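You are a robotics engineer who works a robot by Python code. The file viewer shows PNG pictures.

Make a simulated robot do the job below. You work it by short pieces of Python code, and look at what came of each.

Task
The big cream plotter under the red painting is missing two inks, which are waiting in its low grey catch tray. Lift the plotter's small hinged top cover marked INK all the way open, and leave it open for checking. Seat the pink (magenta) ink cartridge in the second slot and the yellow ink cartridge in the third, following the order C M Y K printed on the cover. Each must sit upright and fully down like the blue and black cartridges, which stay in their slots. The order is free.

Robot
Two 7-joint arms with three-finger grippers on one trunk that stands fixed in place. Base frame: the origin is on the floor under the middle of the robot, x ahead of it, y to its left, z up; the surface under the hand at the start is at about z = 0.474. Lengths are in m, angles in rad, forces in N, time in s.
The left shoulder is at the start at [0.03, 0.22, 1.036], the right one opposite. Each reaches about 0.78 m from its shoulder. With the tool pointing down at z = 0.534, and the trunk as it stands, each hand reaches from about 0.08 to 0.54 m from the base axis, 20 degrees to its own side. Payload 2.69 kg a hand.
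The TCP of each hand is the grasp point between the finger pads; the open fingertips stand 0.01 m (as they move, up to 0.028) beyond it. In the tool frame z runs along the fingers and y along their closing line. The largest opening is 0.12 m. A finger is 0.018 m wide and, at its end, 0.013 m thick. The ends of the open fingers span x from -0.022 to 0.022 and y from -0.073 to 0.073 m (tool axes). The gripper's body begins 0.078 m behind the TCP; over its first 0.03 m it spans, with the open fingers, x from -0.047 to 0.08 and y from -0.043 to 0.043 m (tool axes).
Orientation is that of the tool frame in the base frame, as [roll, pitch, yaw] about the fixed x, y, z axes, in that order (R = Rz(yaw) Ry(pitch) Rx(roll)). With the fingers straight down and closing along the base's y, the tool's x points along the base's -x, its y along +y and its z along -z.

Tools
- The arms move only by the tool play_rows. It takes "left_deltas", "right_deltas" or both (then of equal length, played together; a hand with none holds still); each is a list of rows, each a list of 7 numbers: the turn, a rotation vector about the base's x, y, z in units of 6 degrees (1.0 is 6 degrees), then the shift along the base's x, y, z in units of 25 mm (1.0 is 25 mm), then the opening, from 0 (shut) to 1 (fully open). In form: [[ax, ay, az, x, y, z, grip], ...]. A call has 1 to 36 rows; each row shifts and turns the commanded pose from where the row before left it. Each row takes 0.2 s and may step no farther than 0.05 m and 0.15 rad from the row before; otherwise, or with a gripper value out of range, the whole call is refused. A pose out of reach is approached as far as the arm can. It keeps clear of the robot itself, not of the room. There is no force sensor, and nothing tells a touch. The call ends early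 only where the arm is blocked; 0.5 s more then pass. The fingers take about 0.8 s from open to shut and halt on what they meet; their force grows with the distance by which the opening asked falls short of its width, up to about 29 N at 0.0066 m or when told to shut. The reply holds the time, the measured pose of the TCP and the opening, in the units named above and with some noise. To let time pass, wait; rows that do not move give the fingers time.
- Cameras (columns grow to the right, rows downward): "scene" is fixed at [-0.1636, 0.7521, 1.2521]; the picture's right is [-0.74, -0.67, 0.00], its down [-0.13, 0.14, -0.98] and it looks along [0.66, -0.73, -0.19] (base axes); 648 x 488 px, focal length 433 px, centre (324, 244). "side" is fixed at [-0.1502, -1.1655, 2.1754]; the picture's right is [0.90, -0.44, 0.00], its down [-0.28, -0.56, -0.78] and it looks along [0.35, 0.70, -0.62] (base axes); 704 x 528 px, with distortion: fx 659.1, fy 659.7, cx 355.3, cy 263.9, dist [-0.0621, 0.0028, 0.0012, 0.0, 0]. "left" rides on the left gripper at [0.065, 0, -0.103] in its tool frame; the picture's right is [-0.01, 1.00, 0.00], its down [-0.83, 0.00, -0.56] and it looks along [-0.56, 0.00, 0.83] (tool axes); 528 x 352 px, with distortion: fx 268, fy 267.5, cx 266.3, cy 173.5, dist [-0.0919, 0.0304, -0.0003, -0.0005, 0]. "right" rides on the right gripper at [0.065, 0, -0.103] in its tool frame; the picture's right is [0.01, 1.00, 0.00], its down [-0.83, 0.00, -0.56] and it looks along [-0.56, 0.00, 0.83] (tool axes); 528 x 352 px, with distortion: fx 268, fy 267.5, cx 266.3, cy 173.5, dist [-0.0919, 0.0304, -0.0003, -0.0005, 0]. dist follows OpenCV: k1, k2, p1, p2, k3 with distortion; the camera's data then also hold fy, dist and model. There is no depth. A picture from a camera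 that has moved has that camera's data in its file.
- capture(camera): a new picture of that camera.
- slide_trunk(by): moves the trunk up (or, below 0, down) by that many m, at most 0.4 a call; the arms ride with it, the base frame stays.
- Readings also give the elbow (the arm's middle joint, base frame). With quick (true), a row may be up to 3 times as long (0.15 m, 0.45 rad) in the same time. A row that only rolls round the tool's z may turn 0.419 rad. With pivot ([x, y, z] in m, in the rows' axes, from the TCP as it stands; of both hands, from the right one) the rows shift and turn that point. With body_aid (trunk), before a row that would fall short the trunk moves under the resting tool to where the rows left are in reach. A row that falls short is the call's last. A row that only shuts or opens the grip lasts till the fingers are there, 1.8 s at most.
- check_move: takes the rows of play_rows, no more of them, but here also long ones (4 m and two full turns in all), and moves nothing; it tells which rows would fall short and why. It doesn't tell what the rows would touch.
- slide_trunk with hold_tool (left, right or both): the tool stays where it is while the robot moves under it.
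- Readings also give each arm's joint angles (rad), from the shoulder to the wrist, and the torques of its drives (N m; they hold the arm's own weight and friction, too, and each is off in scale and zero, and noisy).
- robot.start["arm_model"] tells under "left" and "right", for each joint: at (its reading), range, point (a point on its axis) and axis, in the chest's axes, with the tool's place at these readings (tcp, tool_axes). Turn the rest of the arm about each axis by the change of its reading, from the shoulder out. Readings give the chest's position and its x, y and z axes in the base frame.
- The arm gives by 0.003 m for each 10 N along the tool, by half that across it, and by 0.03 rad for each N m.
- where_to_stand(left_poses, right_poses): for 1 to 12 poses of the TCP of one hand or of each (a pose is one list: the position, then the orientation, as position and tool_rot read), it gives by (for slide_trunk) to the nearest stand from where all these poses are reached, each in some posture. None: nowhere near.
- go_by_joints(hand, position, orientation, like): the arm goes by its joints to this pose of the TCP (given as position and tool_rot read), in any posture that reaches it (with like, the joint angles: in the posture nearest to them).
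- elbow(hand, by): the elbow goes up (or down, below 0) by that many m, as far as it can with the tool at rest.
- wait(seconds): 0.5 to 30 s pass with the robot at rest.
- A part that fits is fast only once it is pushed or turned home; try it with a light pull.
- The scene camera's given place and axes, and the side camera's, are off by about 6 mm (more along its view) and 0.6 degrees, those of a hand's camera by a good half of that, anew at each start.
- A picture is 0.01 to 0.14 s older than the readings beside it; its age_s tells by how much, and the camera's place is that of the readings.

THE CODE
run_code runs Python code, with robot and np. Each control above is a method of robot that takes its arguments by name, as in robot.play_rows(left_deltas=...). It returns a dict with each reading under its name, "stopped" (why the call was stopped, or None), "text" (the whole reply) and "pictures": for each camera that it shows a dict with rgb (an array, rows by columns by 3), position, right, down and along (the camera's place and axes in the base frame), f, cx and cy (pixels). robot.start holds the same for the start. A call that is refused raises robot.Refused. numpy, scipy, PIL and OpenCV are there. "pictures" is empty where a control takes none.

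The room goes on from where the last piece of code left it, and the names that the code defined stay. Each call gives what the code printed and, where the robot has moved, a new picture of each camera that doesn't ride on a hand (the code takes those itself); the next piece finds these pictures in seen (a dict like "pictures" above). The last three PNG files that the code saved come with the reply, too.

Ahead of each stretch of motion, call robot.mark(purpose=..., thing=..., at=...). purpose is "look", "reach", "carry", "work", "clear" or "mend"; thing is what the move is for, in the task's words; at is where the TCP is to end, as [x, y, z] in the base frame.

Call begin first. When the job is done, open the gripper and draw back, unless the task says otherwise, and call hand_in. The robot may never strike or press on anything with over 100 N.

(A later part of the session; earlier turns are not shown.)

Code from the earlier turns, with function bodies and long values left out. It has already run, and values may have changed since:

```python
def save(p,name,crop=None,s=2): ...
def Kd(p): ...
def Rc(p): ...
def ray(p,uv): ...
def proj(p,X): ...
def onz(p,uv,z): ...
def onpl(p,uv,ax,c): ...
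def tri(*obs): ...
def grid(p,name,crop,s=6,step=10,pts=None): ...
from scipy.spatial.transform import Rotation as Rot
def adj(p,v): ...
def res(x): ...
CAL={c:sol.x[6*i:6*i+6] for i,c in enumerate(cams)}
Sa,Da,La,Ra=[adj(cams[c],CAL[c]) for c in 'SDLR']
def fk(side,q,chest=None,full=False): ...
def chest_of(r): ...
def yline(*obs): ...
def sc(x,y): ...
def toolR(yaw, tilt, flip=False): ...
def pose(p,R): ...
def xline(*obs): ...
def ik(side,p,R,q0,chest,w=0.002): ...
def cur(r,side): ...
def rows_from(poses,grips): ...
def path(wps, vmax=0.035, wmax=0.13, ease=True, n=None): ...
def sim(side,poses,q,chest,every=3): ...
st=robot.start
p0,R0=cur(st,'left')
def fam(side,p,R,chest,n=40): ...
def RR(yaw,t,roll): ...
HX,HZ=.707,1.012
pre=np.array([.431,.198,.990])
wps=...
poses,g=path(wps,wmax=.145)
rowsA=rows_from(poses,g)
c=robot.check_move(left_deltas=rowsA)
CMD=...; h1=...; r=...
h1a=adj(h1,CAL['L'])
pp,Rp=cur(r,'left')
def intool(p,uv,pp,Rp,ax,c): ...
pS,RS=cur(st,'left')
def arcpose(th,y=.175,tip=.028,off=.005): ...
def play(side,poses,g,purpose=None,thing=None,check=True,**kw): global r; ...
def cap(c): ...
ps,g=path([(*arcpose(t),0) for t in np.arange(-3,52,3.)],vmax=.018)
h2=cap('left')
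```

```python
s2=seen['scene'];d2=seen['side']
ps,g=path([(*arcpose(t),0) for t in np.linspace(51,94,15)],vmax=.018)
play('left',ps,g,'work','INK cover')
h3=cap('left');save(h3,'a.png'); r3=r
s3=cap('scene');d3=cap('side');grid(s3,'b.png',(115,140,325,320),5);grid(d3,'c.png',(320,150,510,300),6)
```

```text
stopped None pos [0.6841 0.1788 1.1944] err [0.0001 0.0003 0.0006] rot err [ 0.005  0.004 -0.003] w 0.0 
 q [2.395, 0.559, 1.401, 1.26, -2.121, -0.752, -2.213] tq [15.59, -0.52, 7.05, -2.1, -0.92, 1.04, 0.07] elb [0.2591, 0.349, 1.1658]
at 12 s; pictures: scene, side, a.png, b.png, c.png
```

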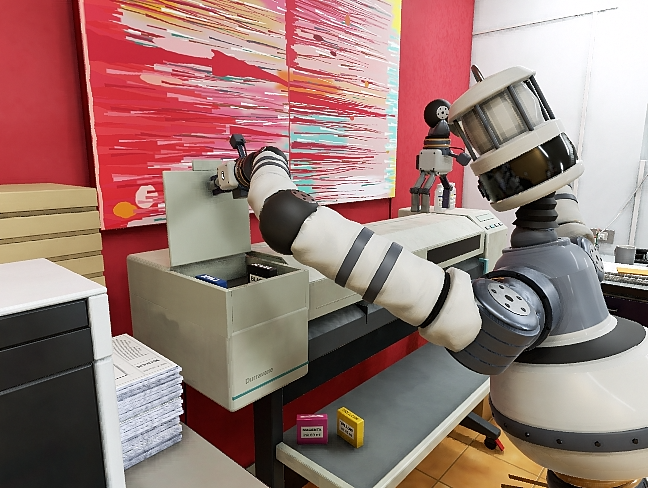

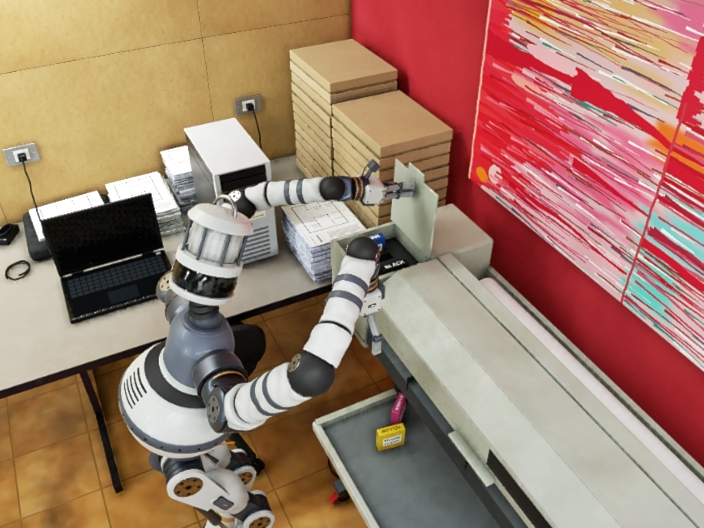

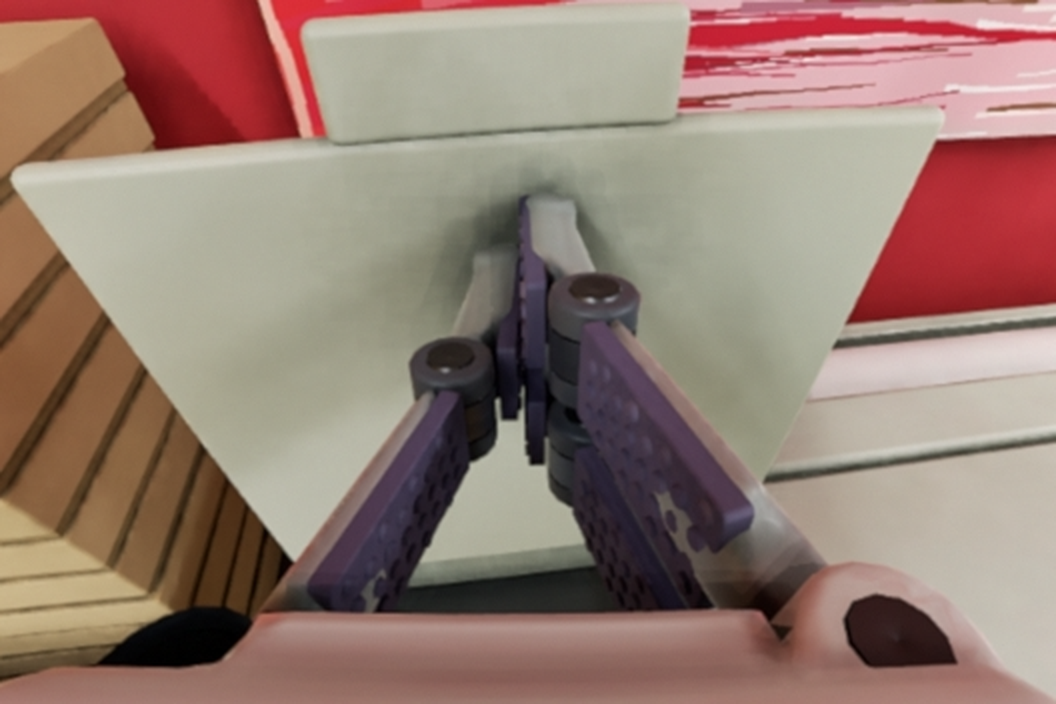

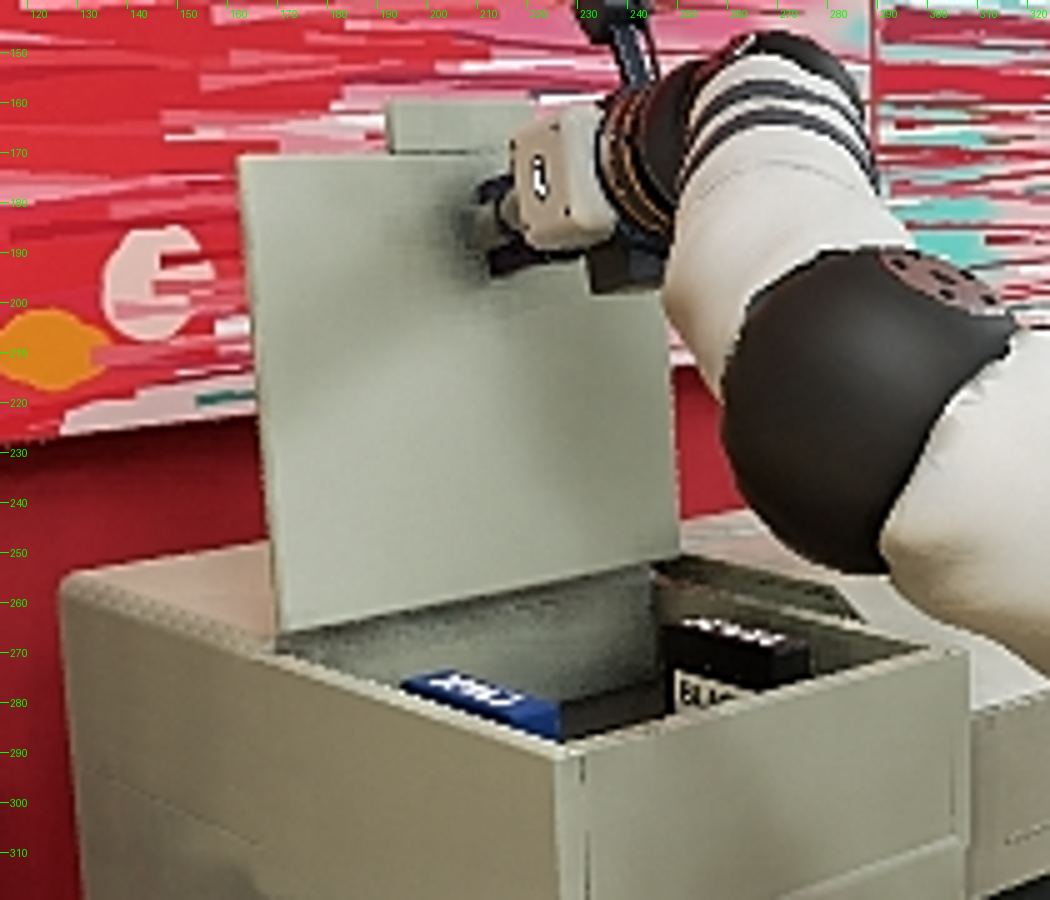

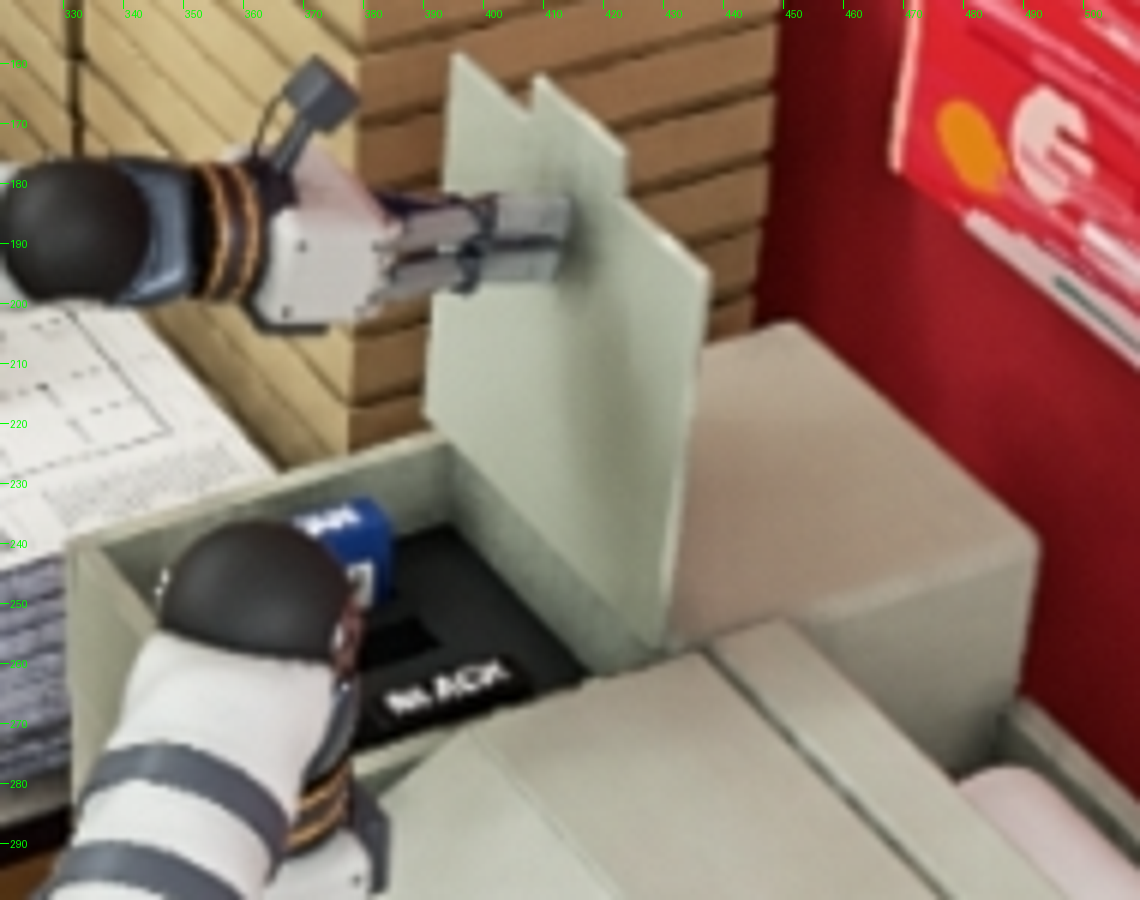

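```python
print('top L',tri((Sa,(163.5,171)),(Da,(395.5,158.5)),(adj(h3,CAL['L']),(9,88))))
print('top R',tri((Da,(436.5,195)),(adj(h3,CAL['L']),(469,58))))
print('bottom L',tri((Sa,(171,265.5)),(Da,(390.5,218.5))))
print('bottom R',tri((Sa,(250.5,250.5)),(Da,(428,257))))
print('tab L',tri((Sa,(193,160)),(Da,(409,162)),(adj(h3,CAL['L']),(155,13))))
print('cyan far -y top',tri((Sa,(204.5,273.5)),(Da,(384,236.5)),(adj(h2,CAL['L']),(194,185))))
print('cyan far +y top',tri((Sa,(194.5,276)),(Da,(381,232.5)),(adj(h2,CAL['L']),(173,189))))
print('black far +y',tri((Sa,(247,265)),(Da,(405,258.5))))
```

```text
top L (array([0.7055, 0.2846, 1.2296]), [[-0.4, -1.5], [0.9, 0.7], [-4.6, 6.1]])
top R (array([0.711 , 0.0734, 1.2286]), [[0.3, -0.6], [0.6, 3.8]])
bottom L (array([0.6954, 0.287 , 1.0231]), [[-0.0, -0.0], [-0.0, 0.0]])
bottom R (array([0.6961, 0.0676, 1.0236]), [[-0.5, -0.5], [-0.2, 0.6]])
tab L (array([0.7054, 0.2142, 1.2534]), [[-0.9, -1.8], [-0.0, 1.0], [1.9, 5.5]])
cyan far -y top (array([0.6487, 0.2371, 1.0049]), [[-1.2, -0.7], [0.7, -0.7], [2.9, 4.1]])
cyan far +y top (array([0.6509, 0.2609, 1.0037]), [[-1.3, -0.7], [0.6, -0.7], [3.0, 4.0]])
black far +y (array([0.6497, 0.1159, 1.0013]), [[-0.3, -0.3], [-0.1, 0.3]])
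at 12 s; pictures: none, as the robot has not moved
```

```python
def cover_angle(s):
    # left edge of cover in the scene picture: top-left corner on plane y=0.286
    return s
ps,g=path([(*arcpose(t),0) for t in np.linspace(94,101,4)],vmax=.008)
play('left',ps,g,'work','INK cover')
h4=cap('left');save(h4,'a.png'); r4=r
d4=cap('side');grid(d4,'c.png',(340,150,480,280),7)
```

```text
stopped None pos [0.7074 0.1782 1.1903] err [-0.0004 -0.0001  0.0002] rot err [0.005 0.004 0.001] w 0.0 
 q [2.37, 0.489, 1.41, 1.114, -2.079, -0.709, -2.29] tq [16.34, -0.86, 6.45, -2.57, -0.74, 0.97, 0.03] elb [0.2707, 0.3308, 1.1591]
at 14 s; pictures: scene, side, a.png, c.png
```

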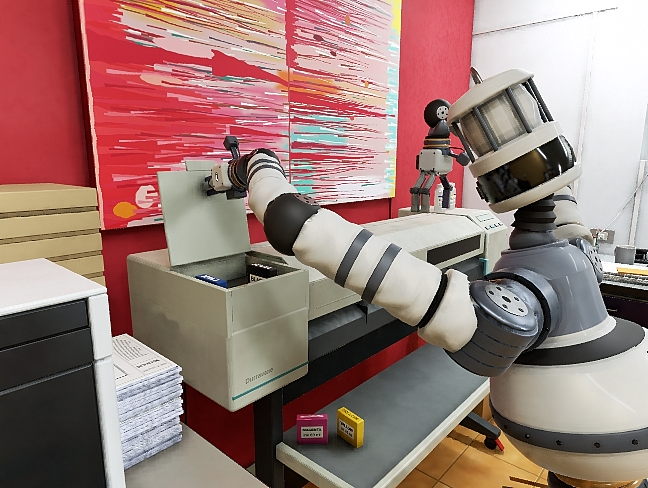

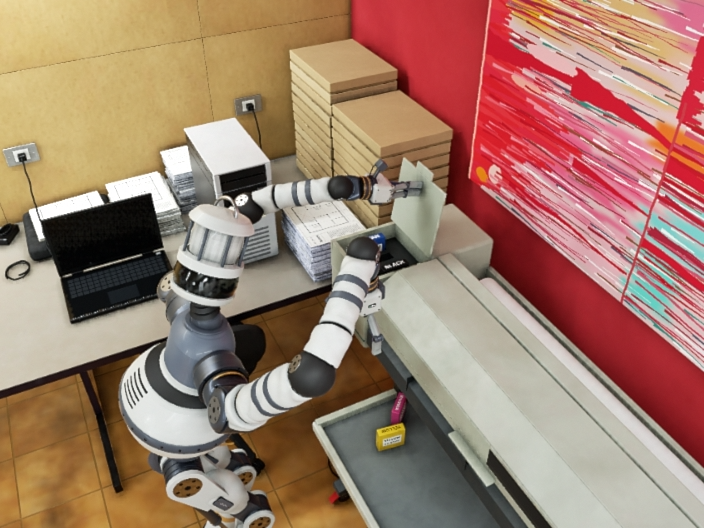

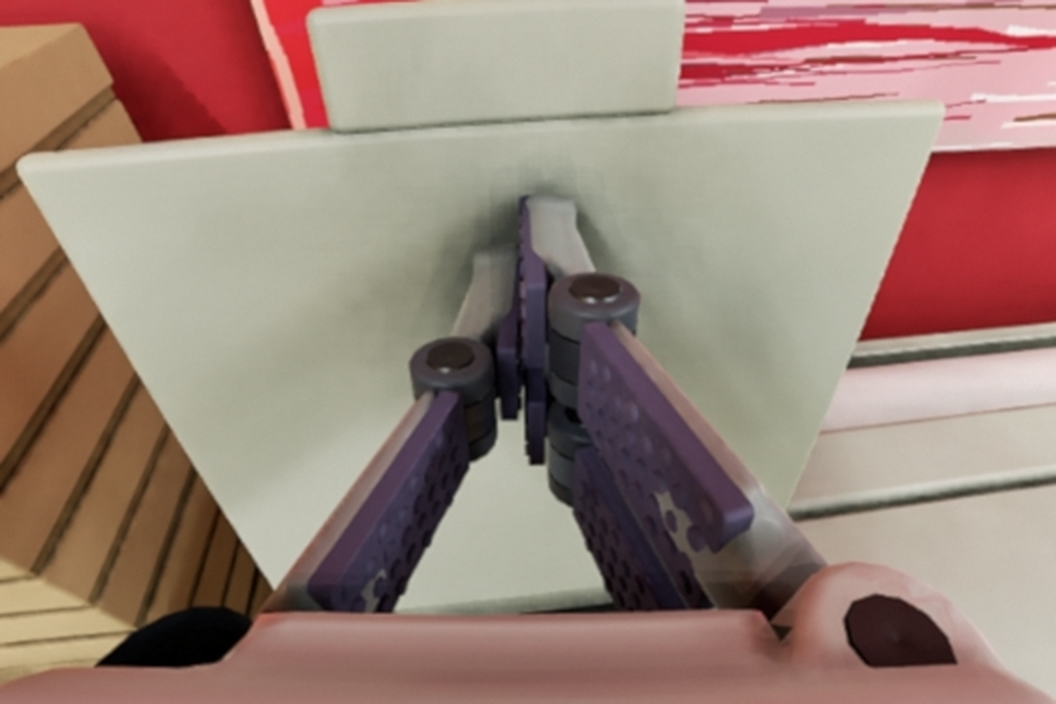

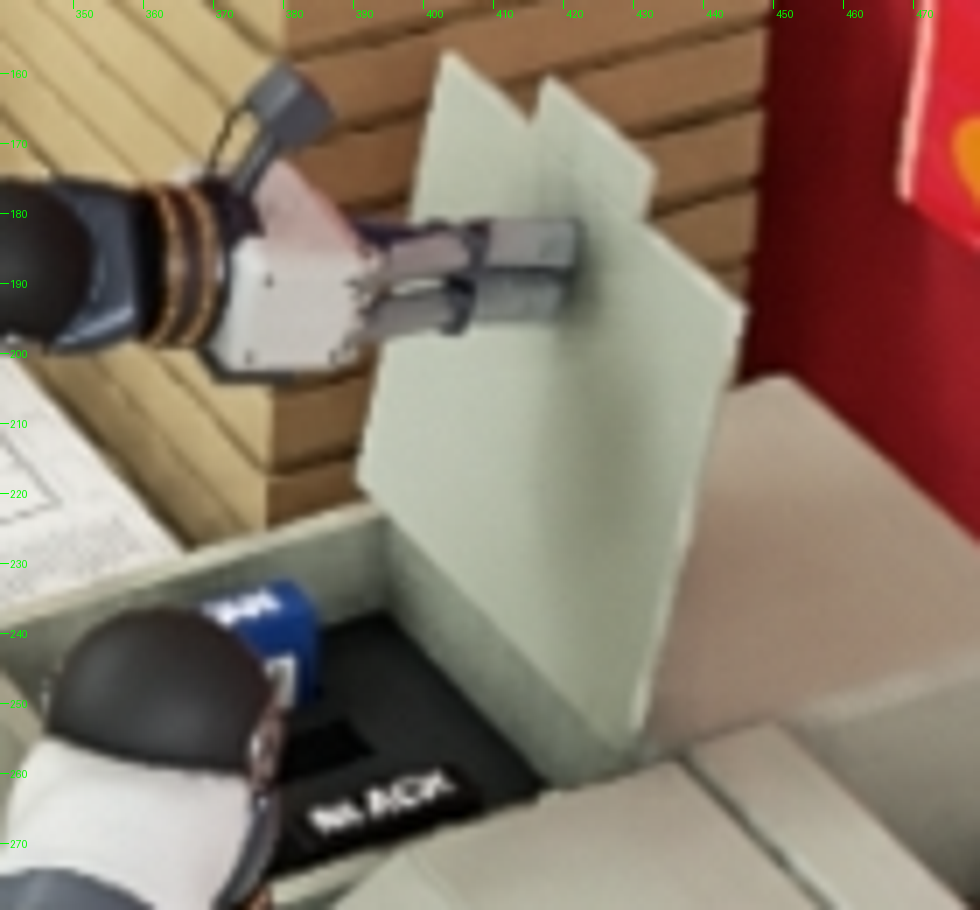

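```python
th=101
def lag():
    a,b=cur(r,'left'); return float((CMD['left'][0]-a)@np.array([1,0,0]))
while th<112:
    th+=2.2
    play('left',[CMD['left'],arcpose(th)],[0],'work','INK cover')
    print(th,'lag',lag())
    if lag()>.0018: break
h5=cap('left');save(h5,'a.png'); r5=r
d5=cap('side');grid(d5,'c.png',(340,150,480,280),7)
```

```text
stopped None pos [0.7106 0.1774 1.19  ] err [-0.0045 -0.0009  0.0016] rot err [0.005 0.003 0.003] w 0.0 
 q [2.365, 0.475, 1.407, 1.086, -2.075, -0.696, -2.297] tq [15.13, -1.49, 5.69, -3.58, -1.19, 1.48, 0.07] elb [0.2726, 0.3279, 1.1584]
103.2 lag 0.004521873106535956
at 14 s; pictures: scene, side, a.png, c.png
```

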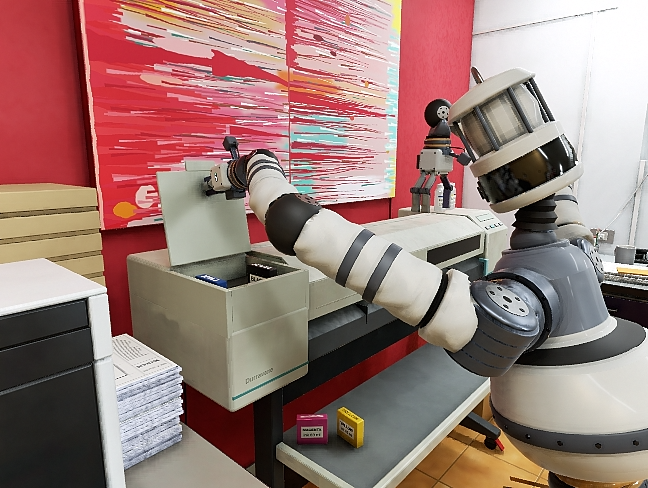

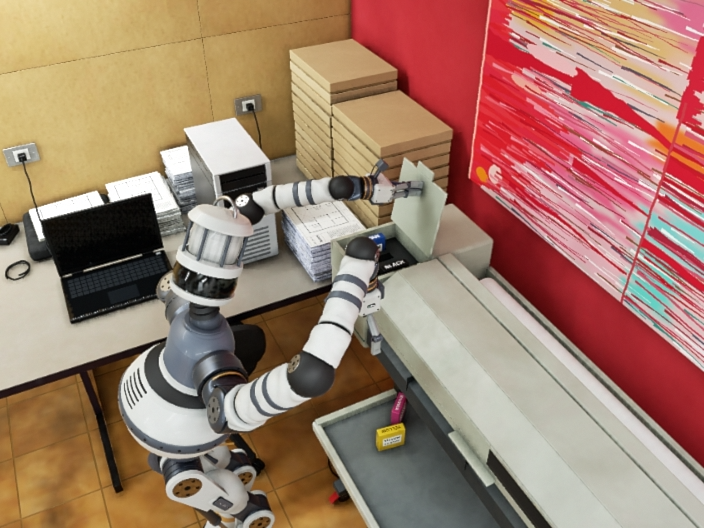

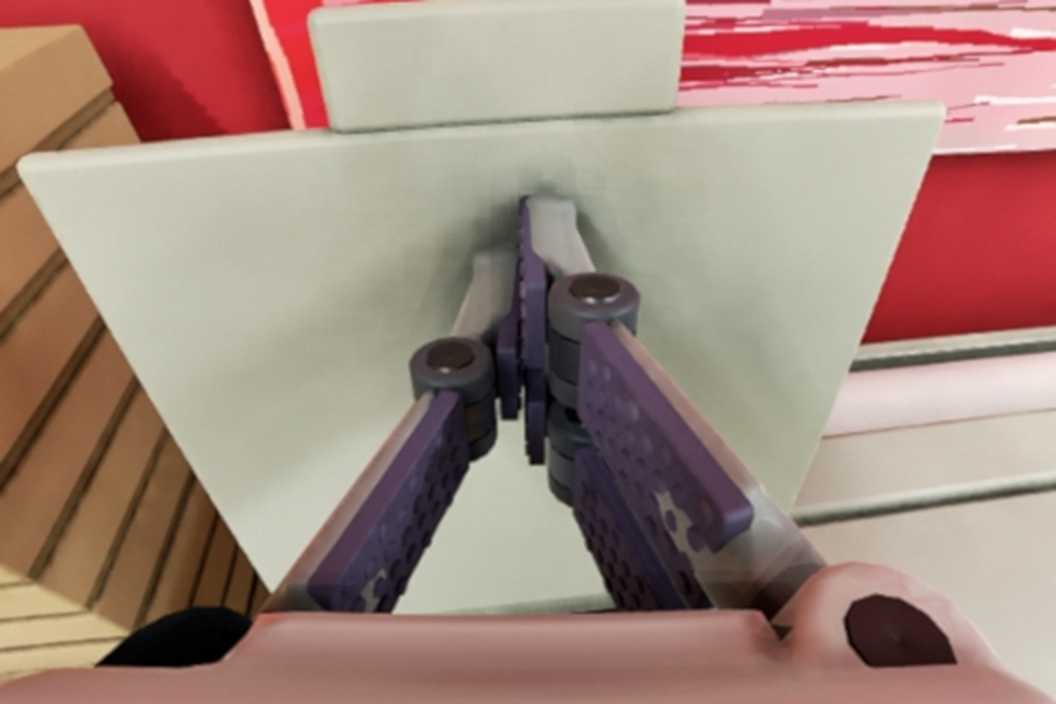

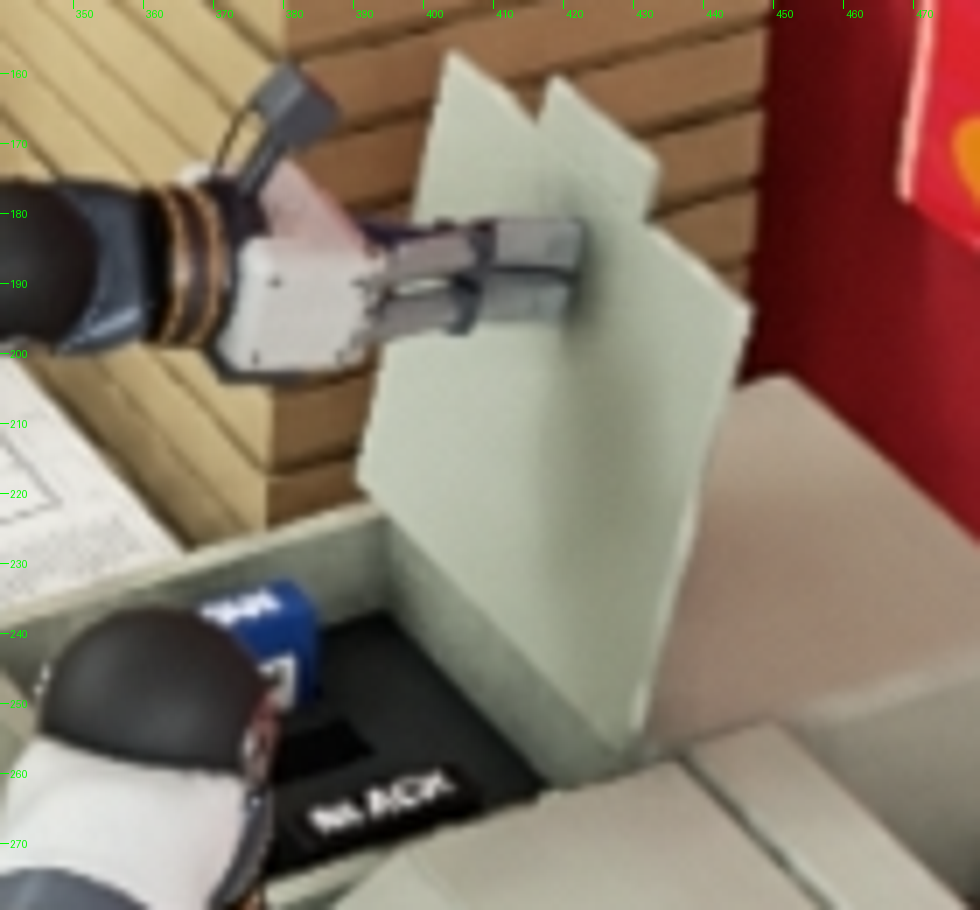

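```python
c=robot.capture(camera='left'); hh=c['pictures']['left']; print(list(c.keys()))
pe,Re=CMD['left']; print('cam now',hh['position'],'cam if at aim',pe+Re@np.array([.065,0,-.103]), 'h4',h4['position'])
lagnow=(pe+Re@np.array([.065,0,-.103])-hh['position'])[0]; print(lagnow)
if lagnow>.0025:
    ps,g=path([(*CMD['left'],0),(np.array([.655,.178,1.18]),toolR(-5,72,True),.2),(np.array([.57,.177,1.125]),toolR(0,48,True),.75)],vmax=.03)
    play('left',ps,g,'clear','INK cover')
    h6=cap('left');save(h6,'a.png'); r6=r
    d6=cap('side');grid(d6,'c.png',(340,150,480,280),7)
```

```text
['stopped', 'text', 'taken', 'pictures']
cam now [0.6241 0.1866 1.2767] cam if at aim [0.62836481 0.18745949 1.27334567] h4 [0.6212 0.1869 1.2769]
0.0042648122792540155
stopped None pos [0.5712 0.1767 1.1252] err [ 0.0012 -0.0003  0.0002] rot err [ 0.001  0.001 -0.001] w 0.0898 
 q [2.564, 0.613, 1.403, 1.504, -1.688, -1.307, -2.224] tq [14.16, -1.64, 7.15, -3.19, -0.83, 0.72, 0.0] elb [0.2339, 0.3673, 1.1885]
at 16 s; pictures: scene, side, a.png, c.png
```

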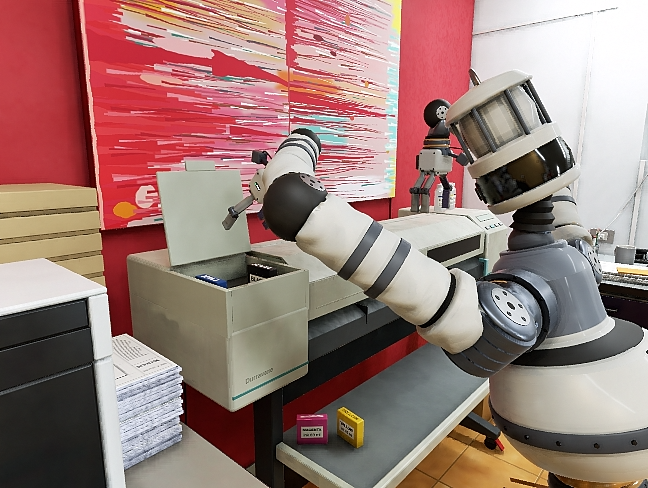

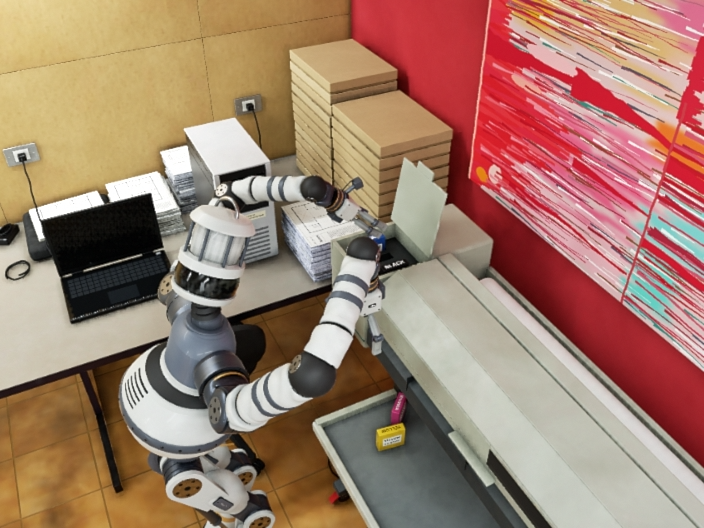

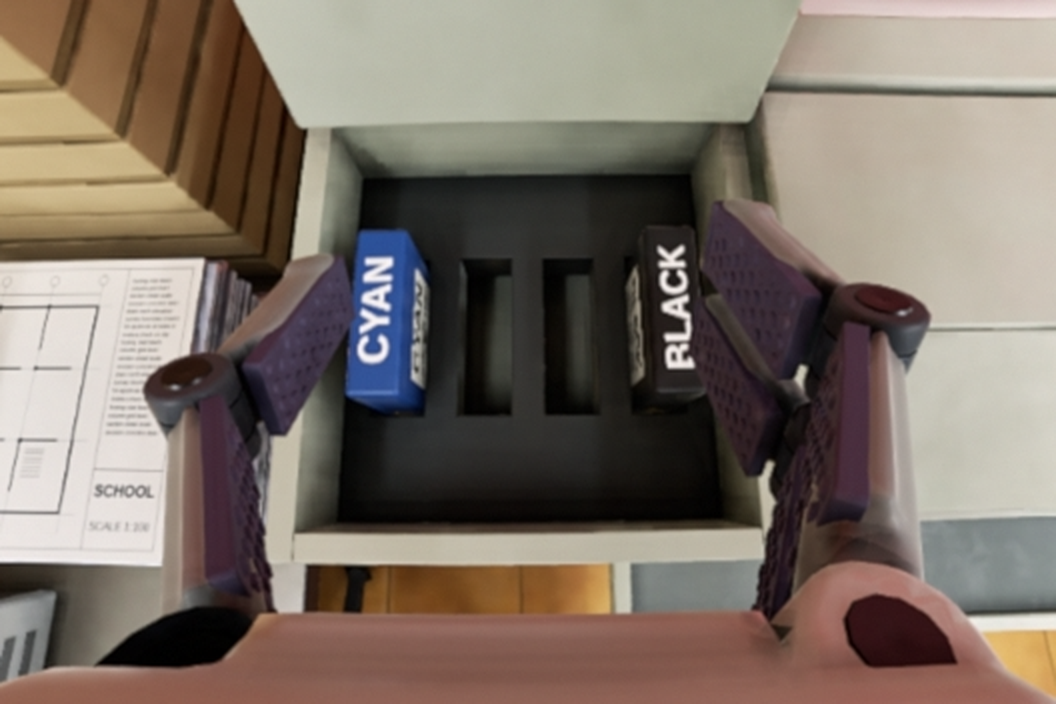

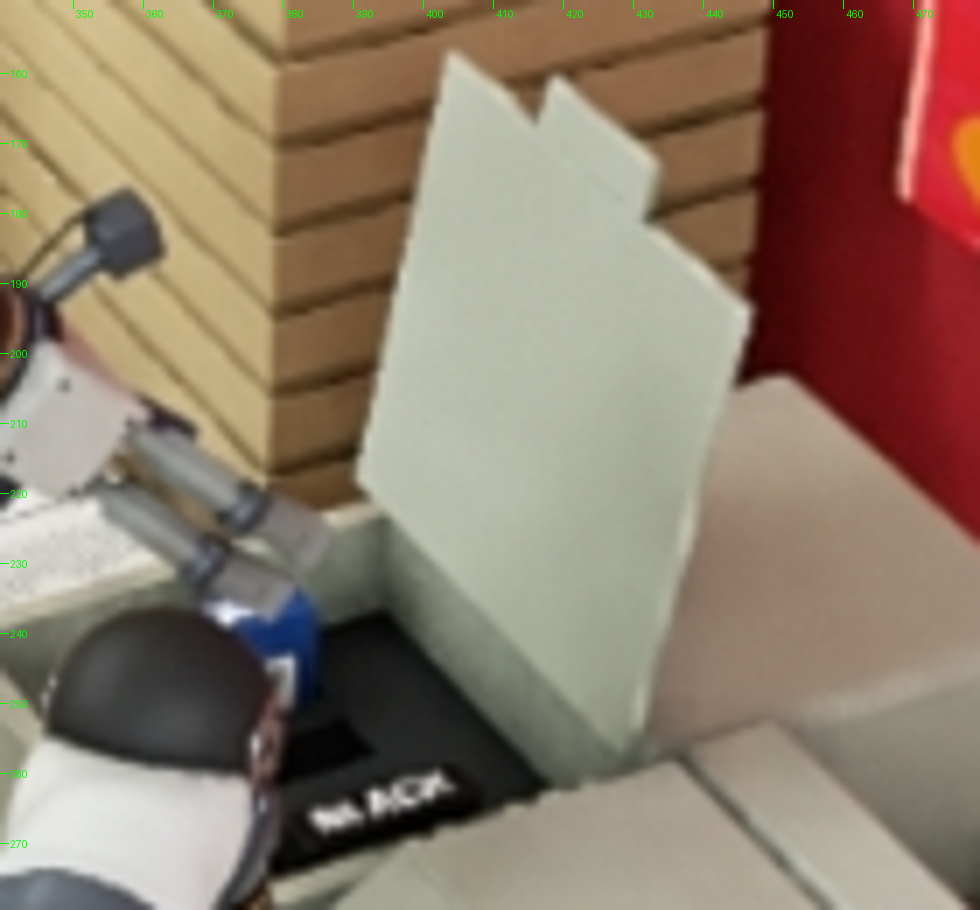

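```python
def bright(p,gam=.55):
    q=dict(p); q['rgb']=(255*(p['rgb']/255.)**gam).astype(np.uint8); return q
grid(bright(h6),'a.png',(140,50,390,290),4.8)
grid(bright(h6),'b.png',(165,105,360,220),6.5,5)
grid(bright(d6),'c.png',(325,215,440,290),10,5)
```

```text
at 16 s; pictures: a.png, b.png, c.png
```

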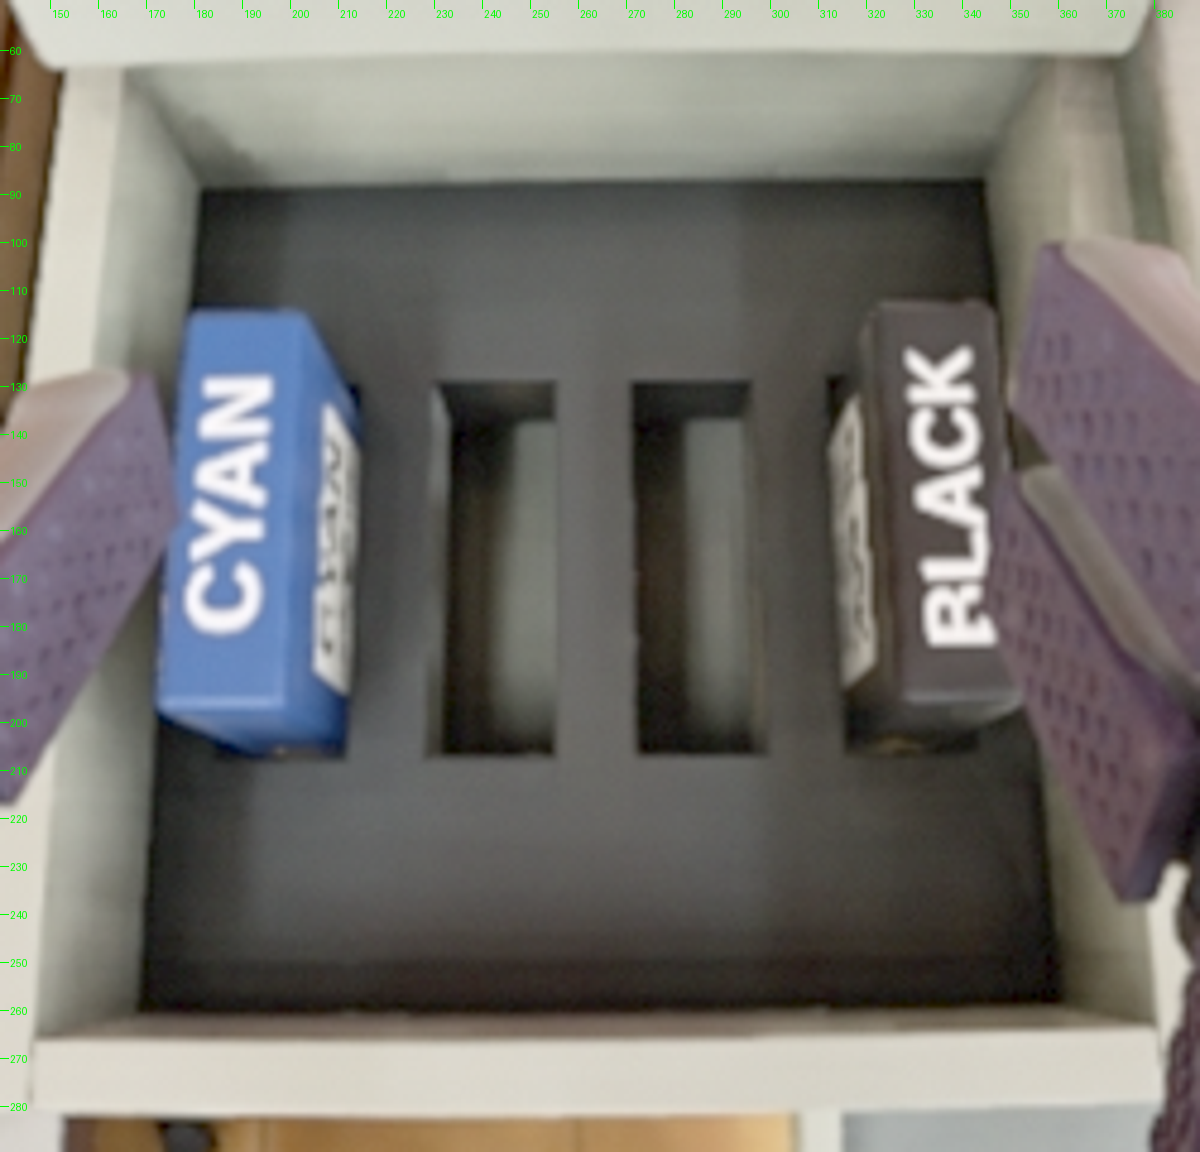

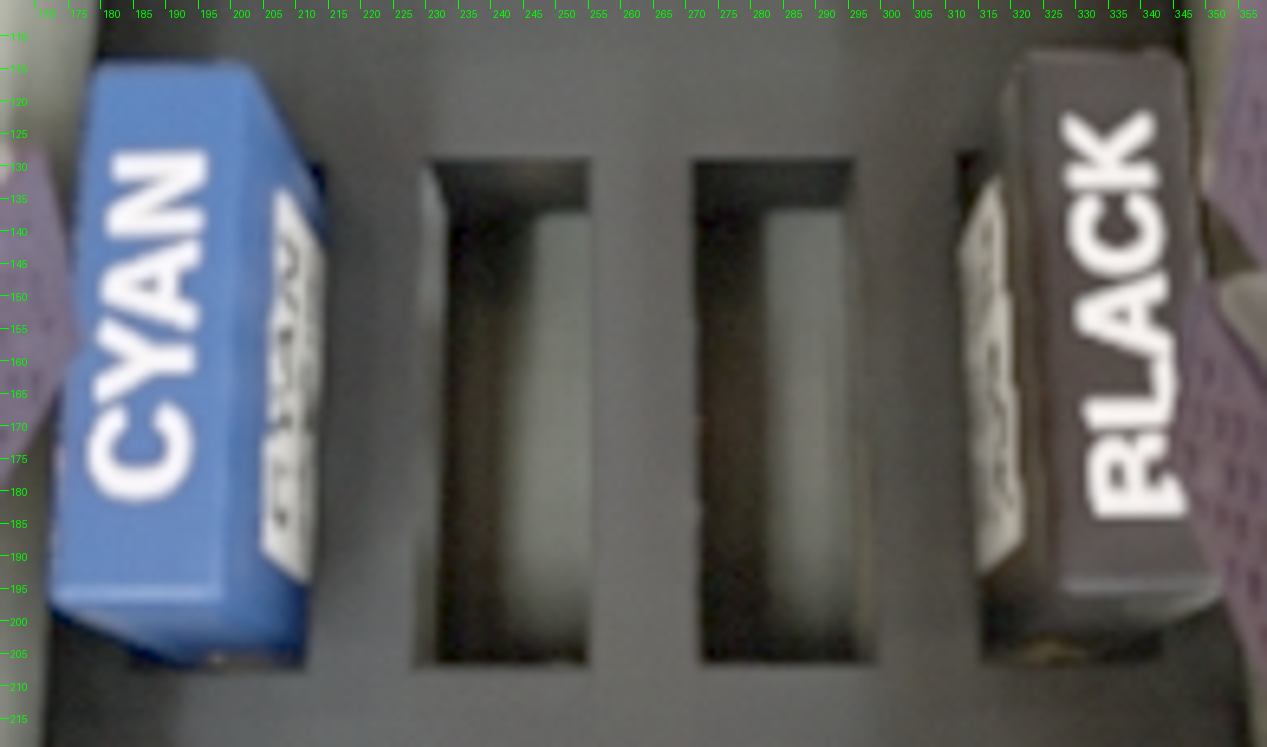

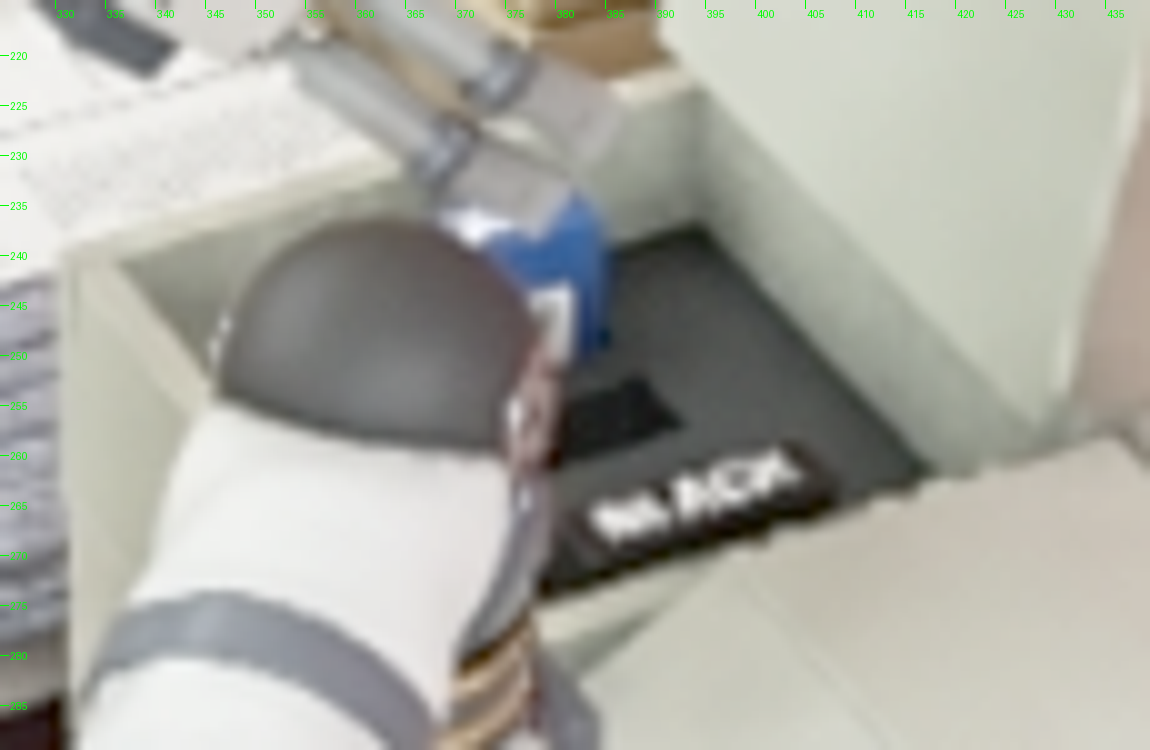

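```python
s6=cap('scene')
grid(bright(s6),'a.png',(150,235,315,305),8,5)
grid(bright(h2),'b.png',(130,130,330,310),6,10)
grid(h1,'c.png',(0,0,400,250),3.2,10)
```

```text
at 16 s; pictures: a.png, b.png, c.png
```

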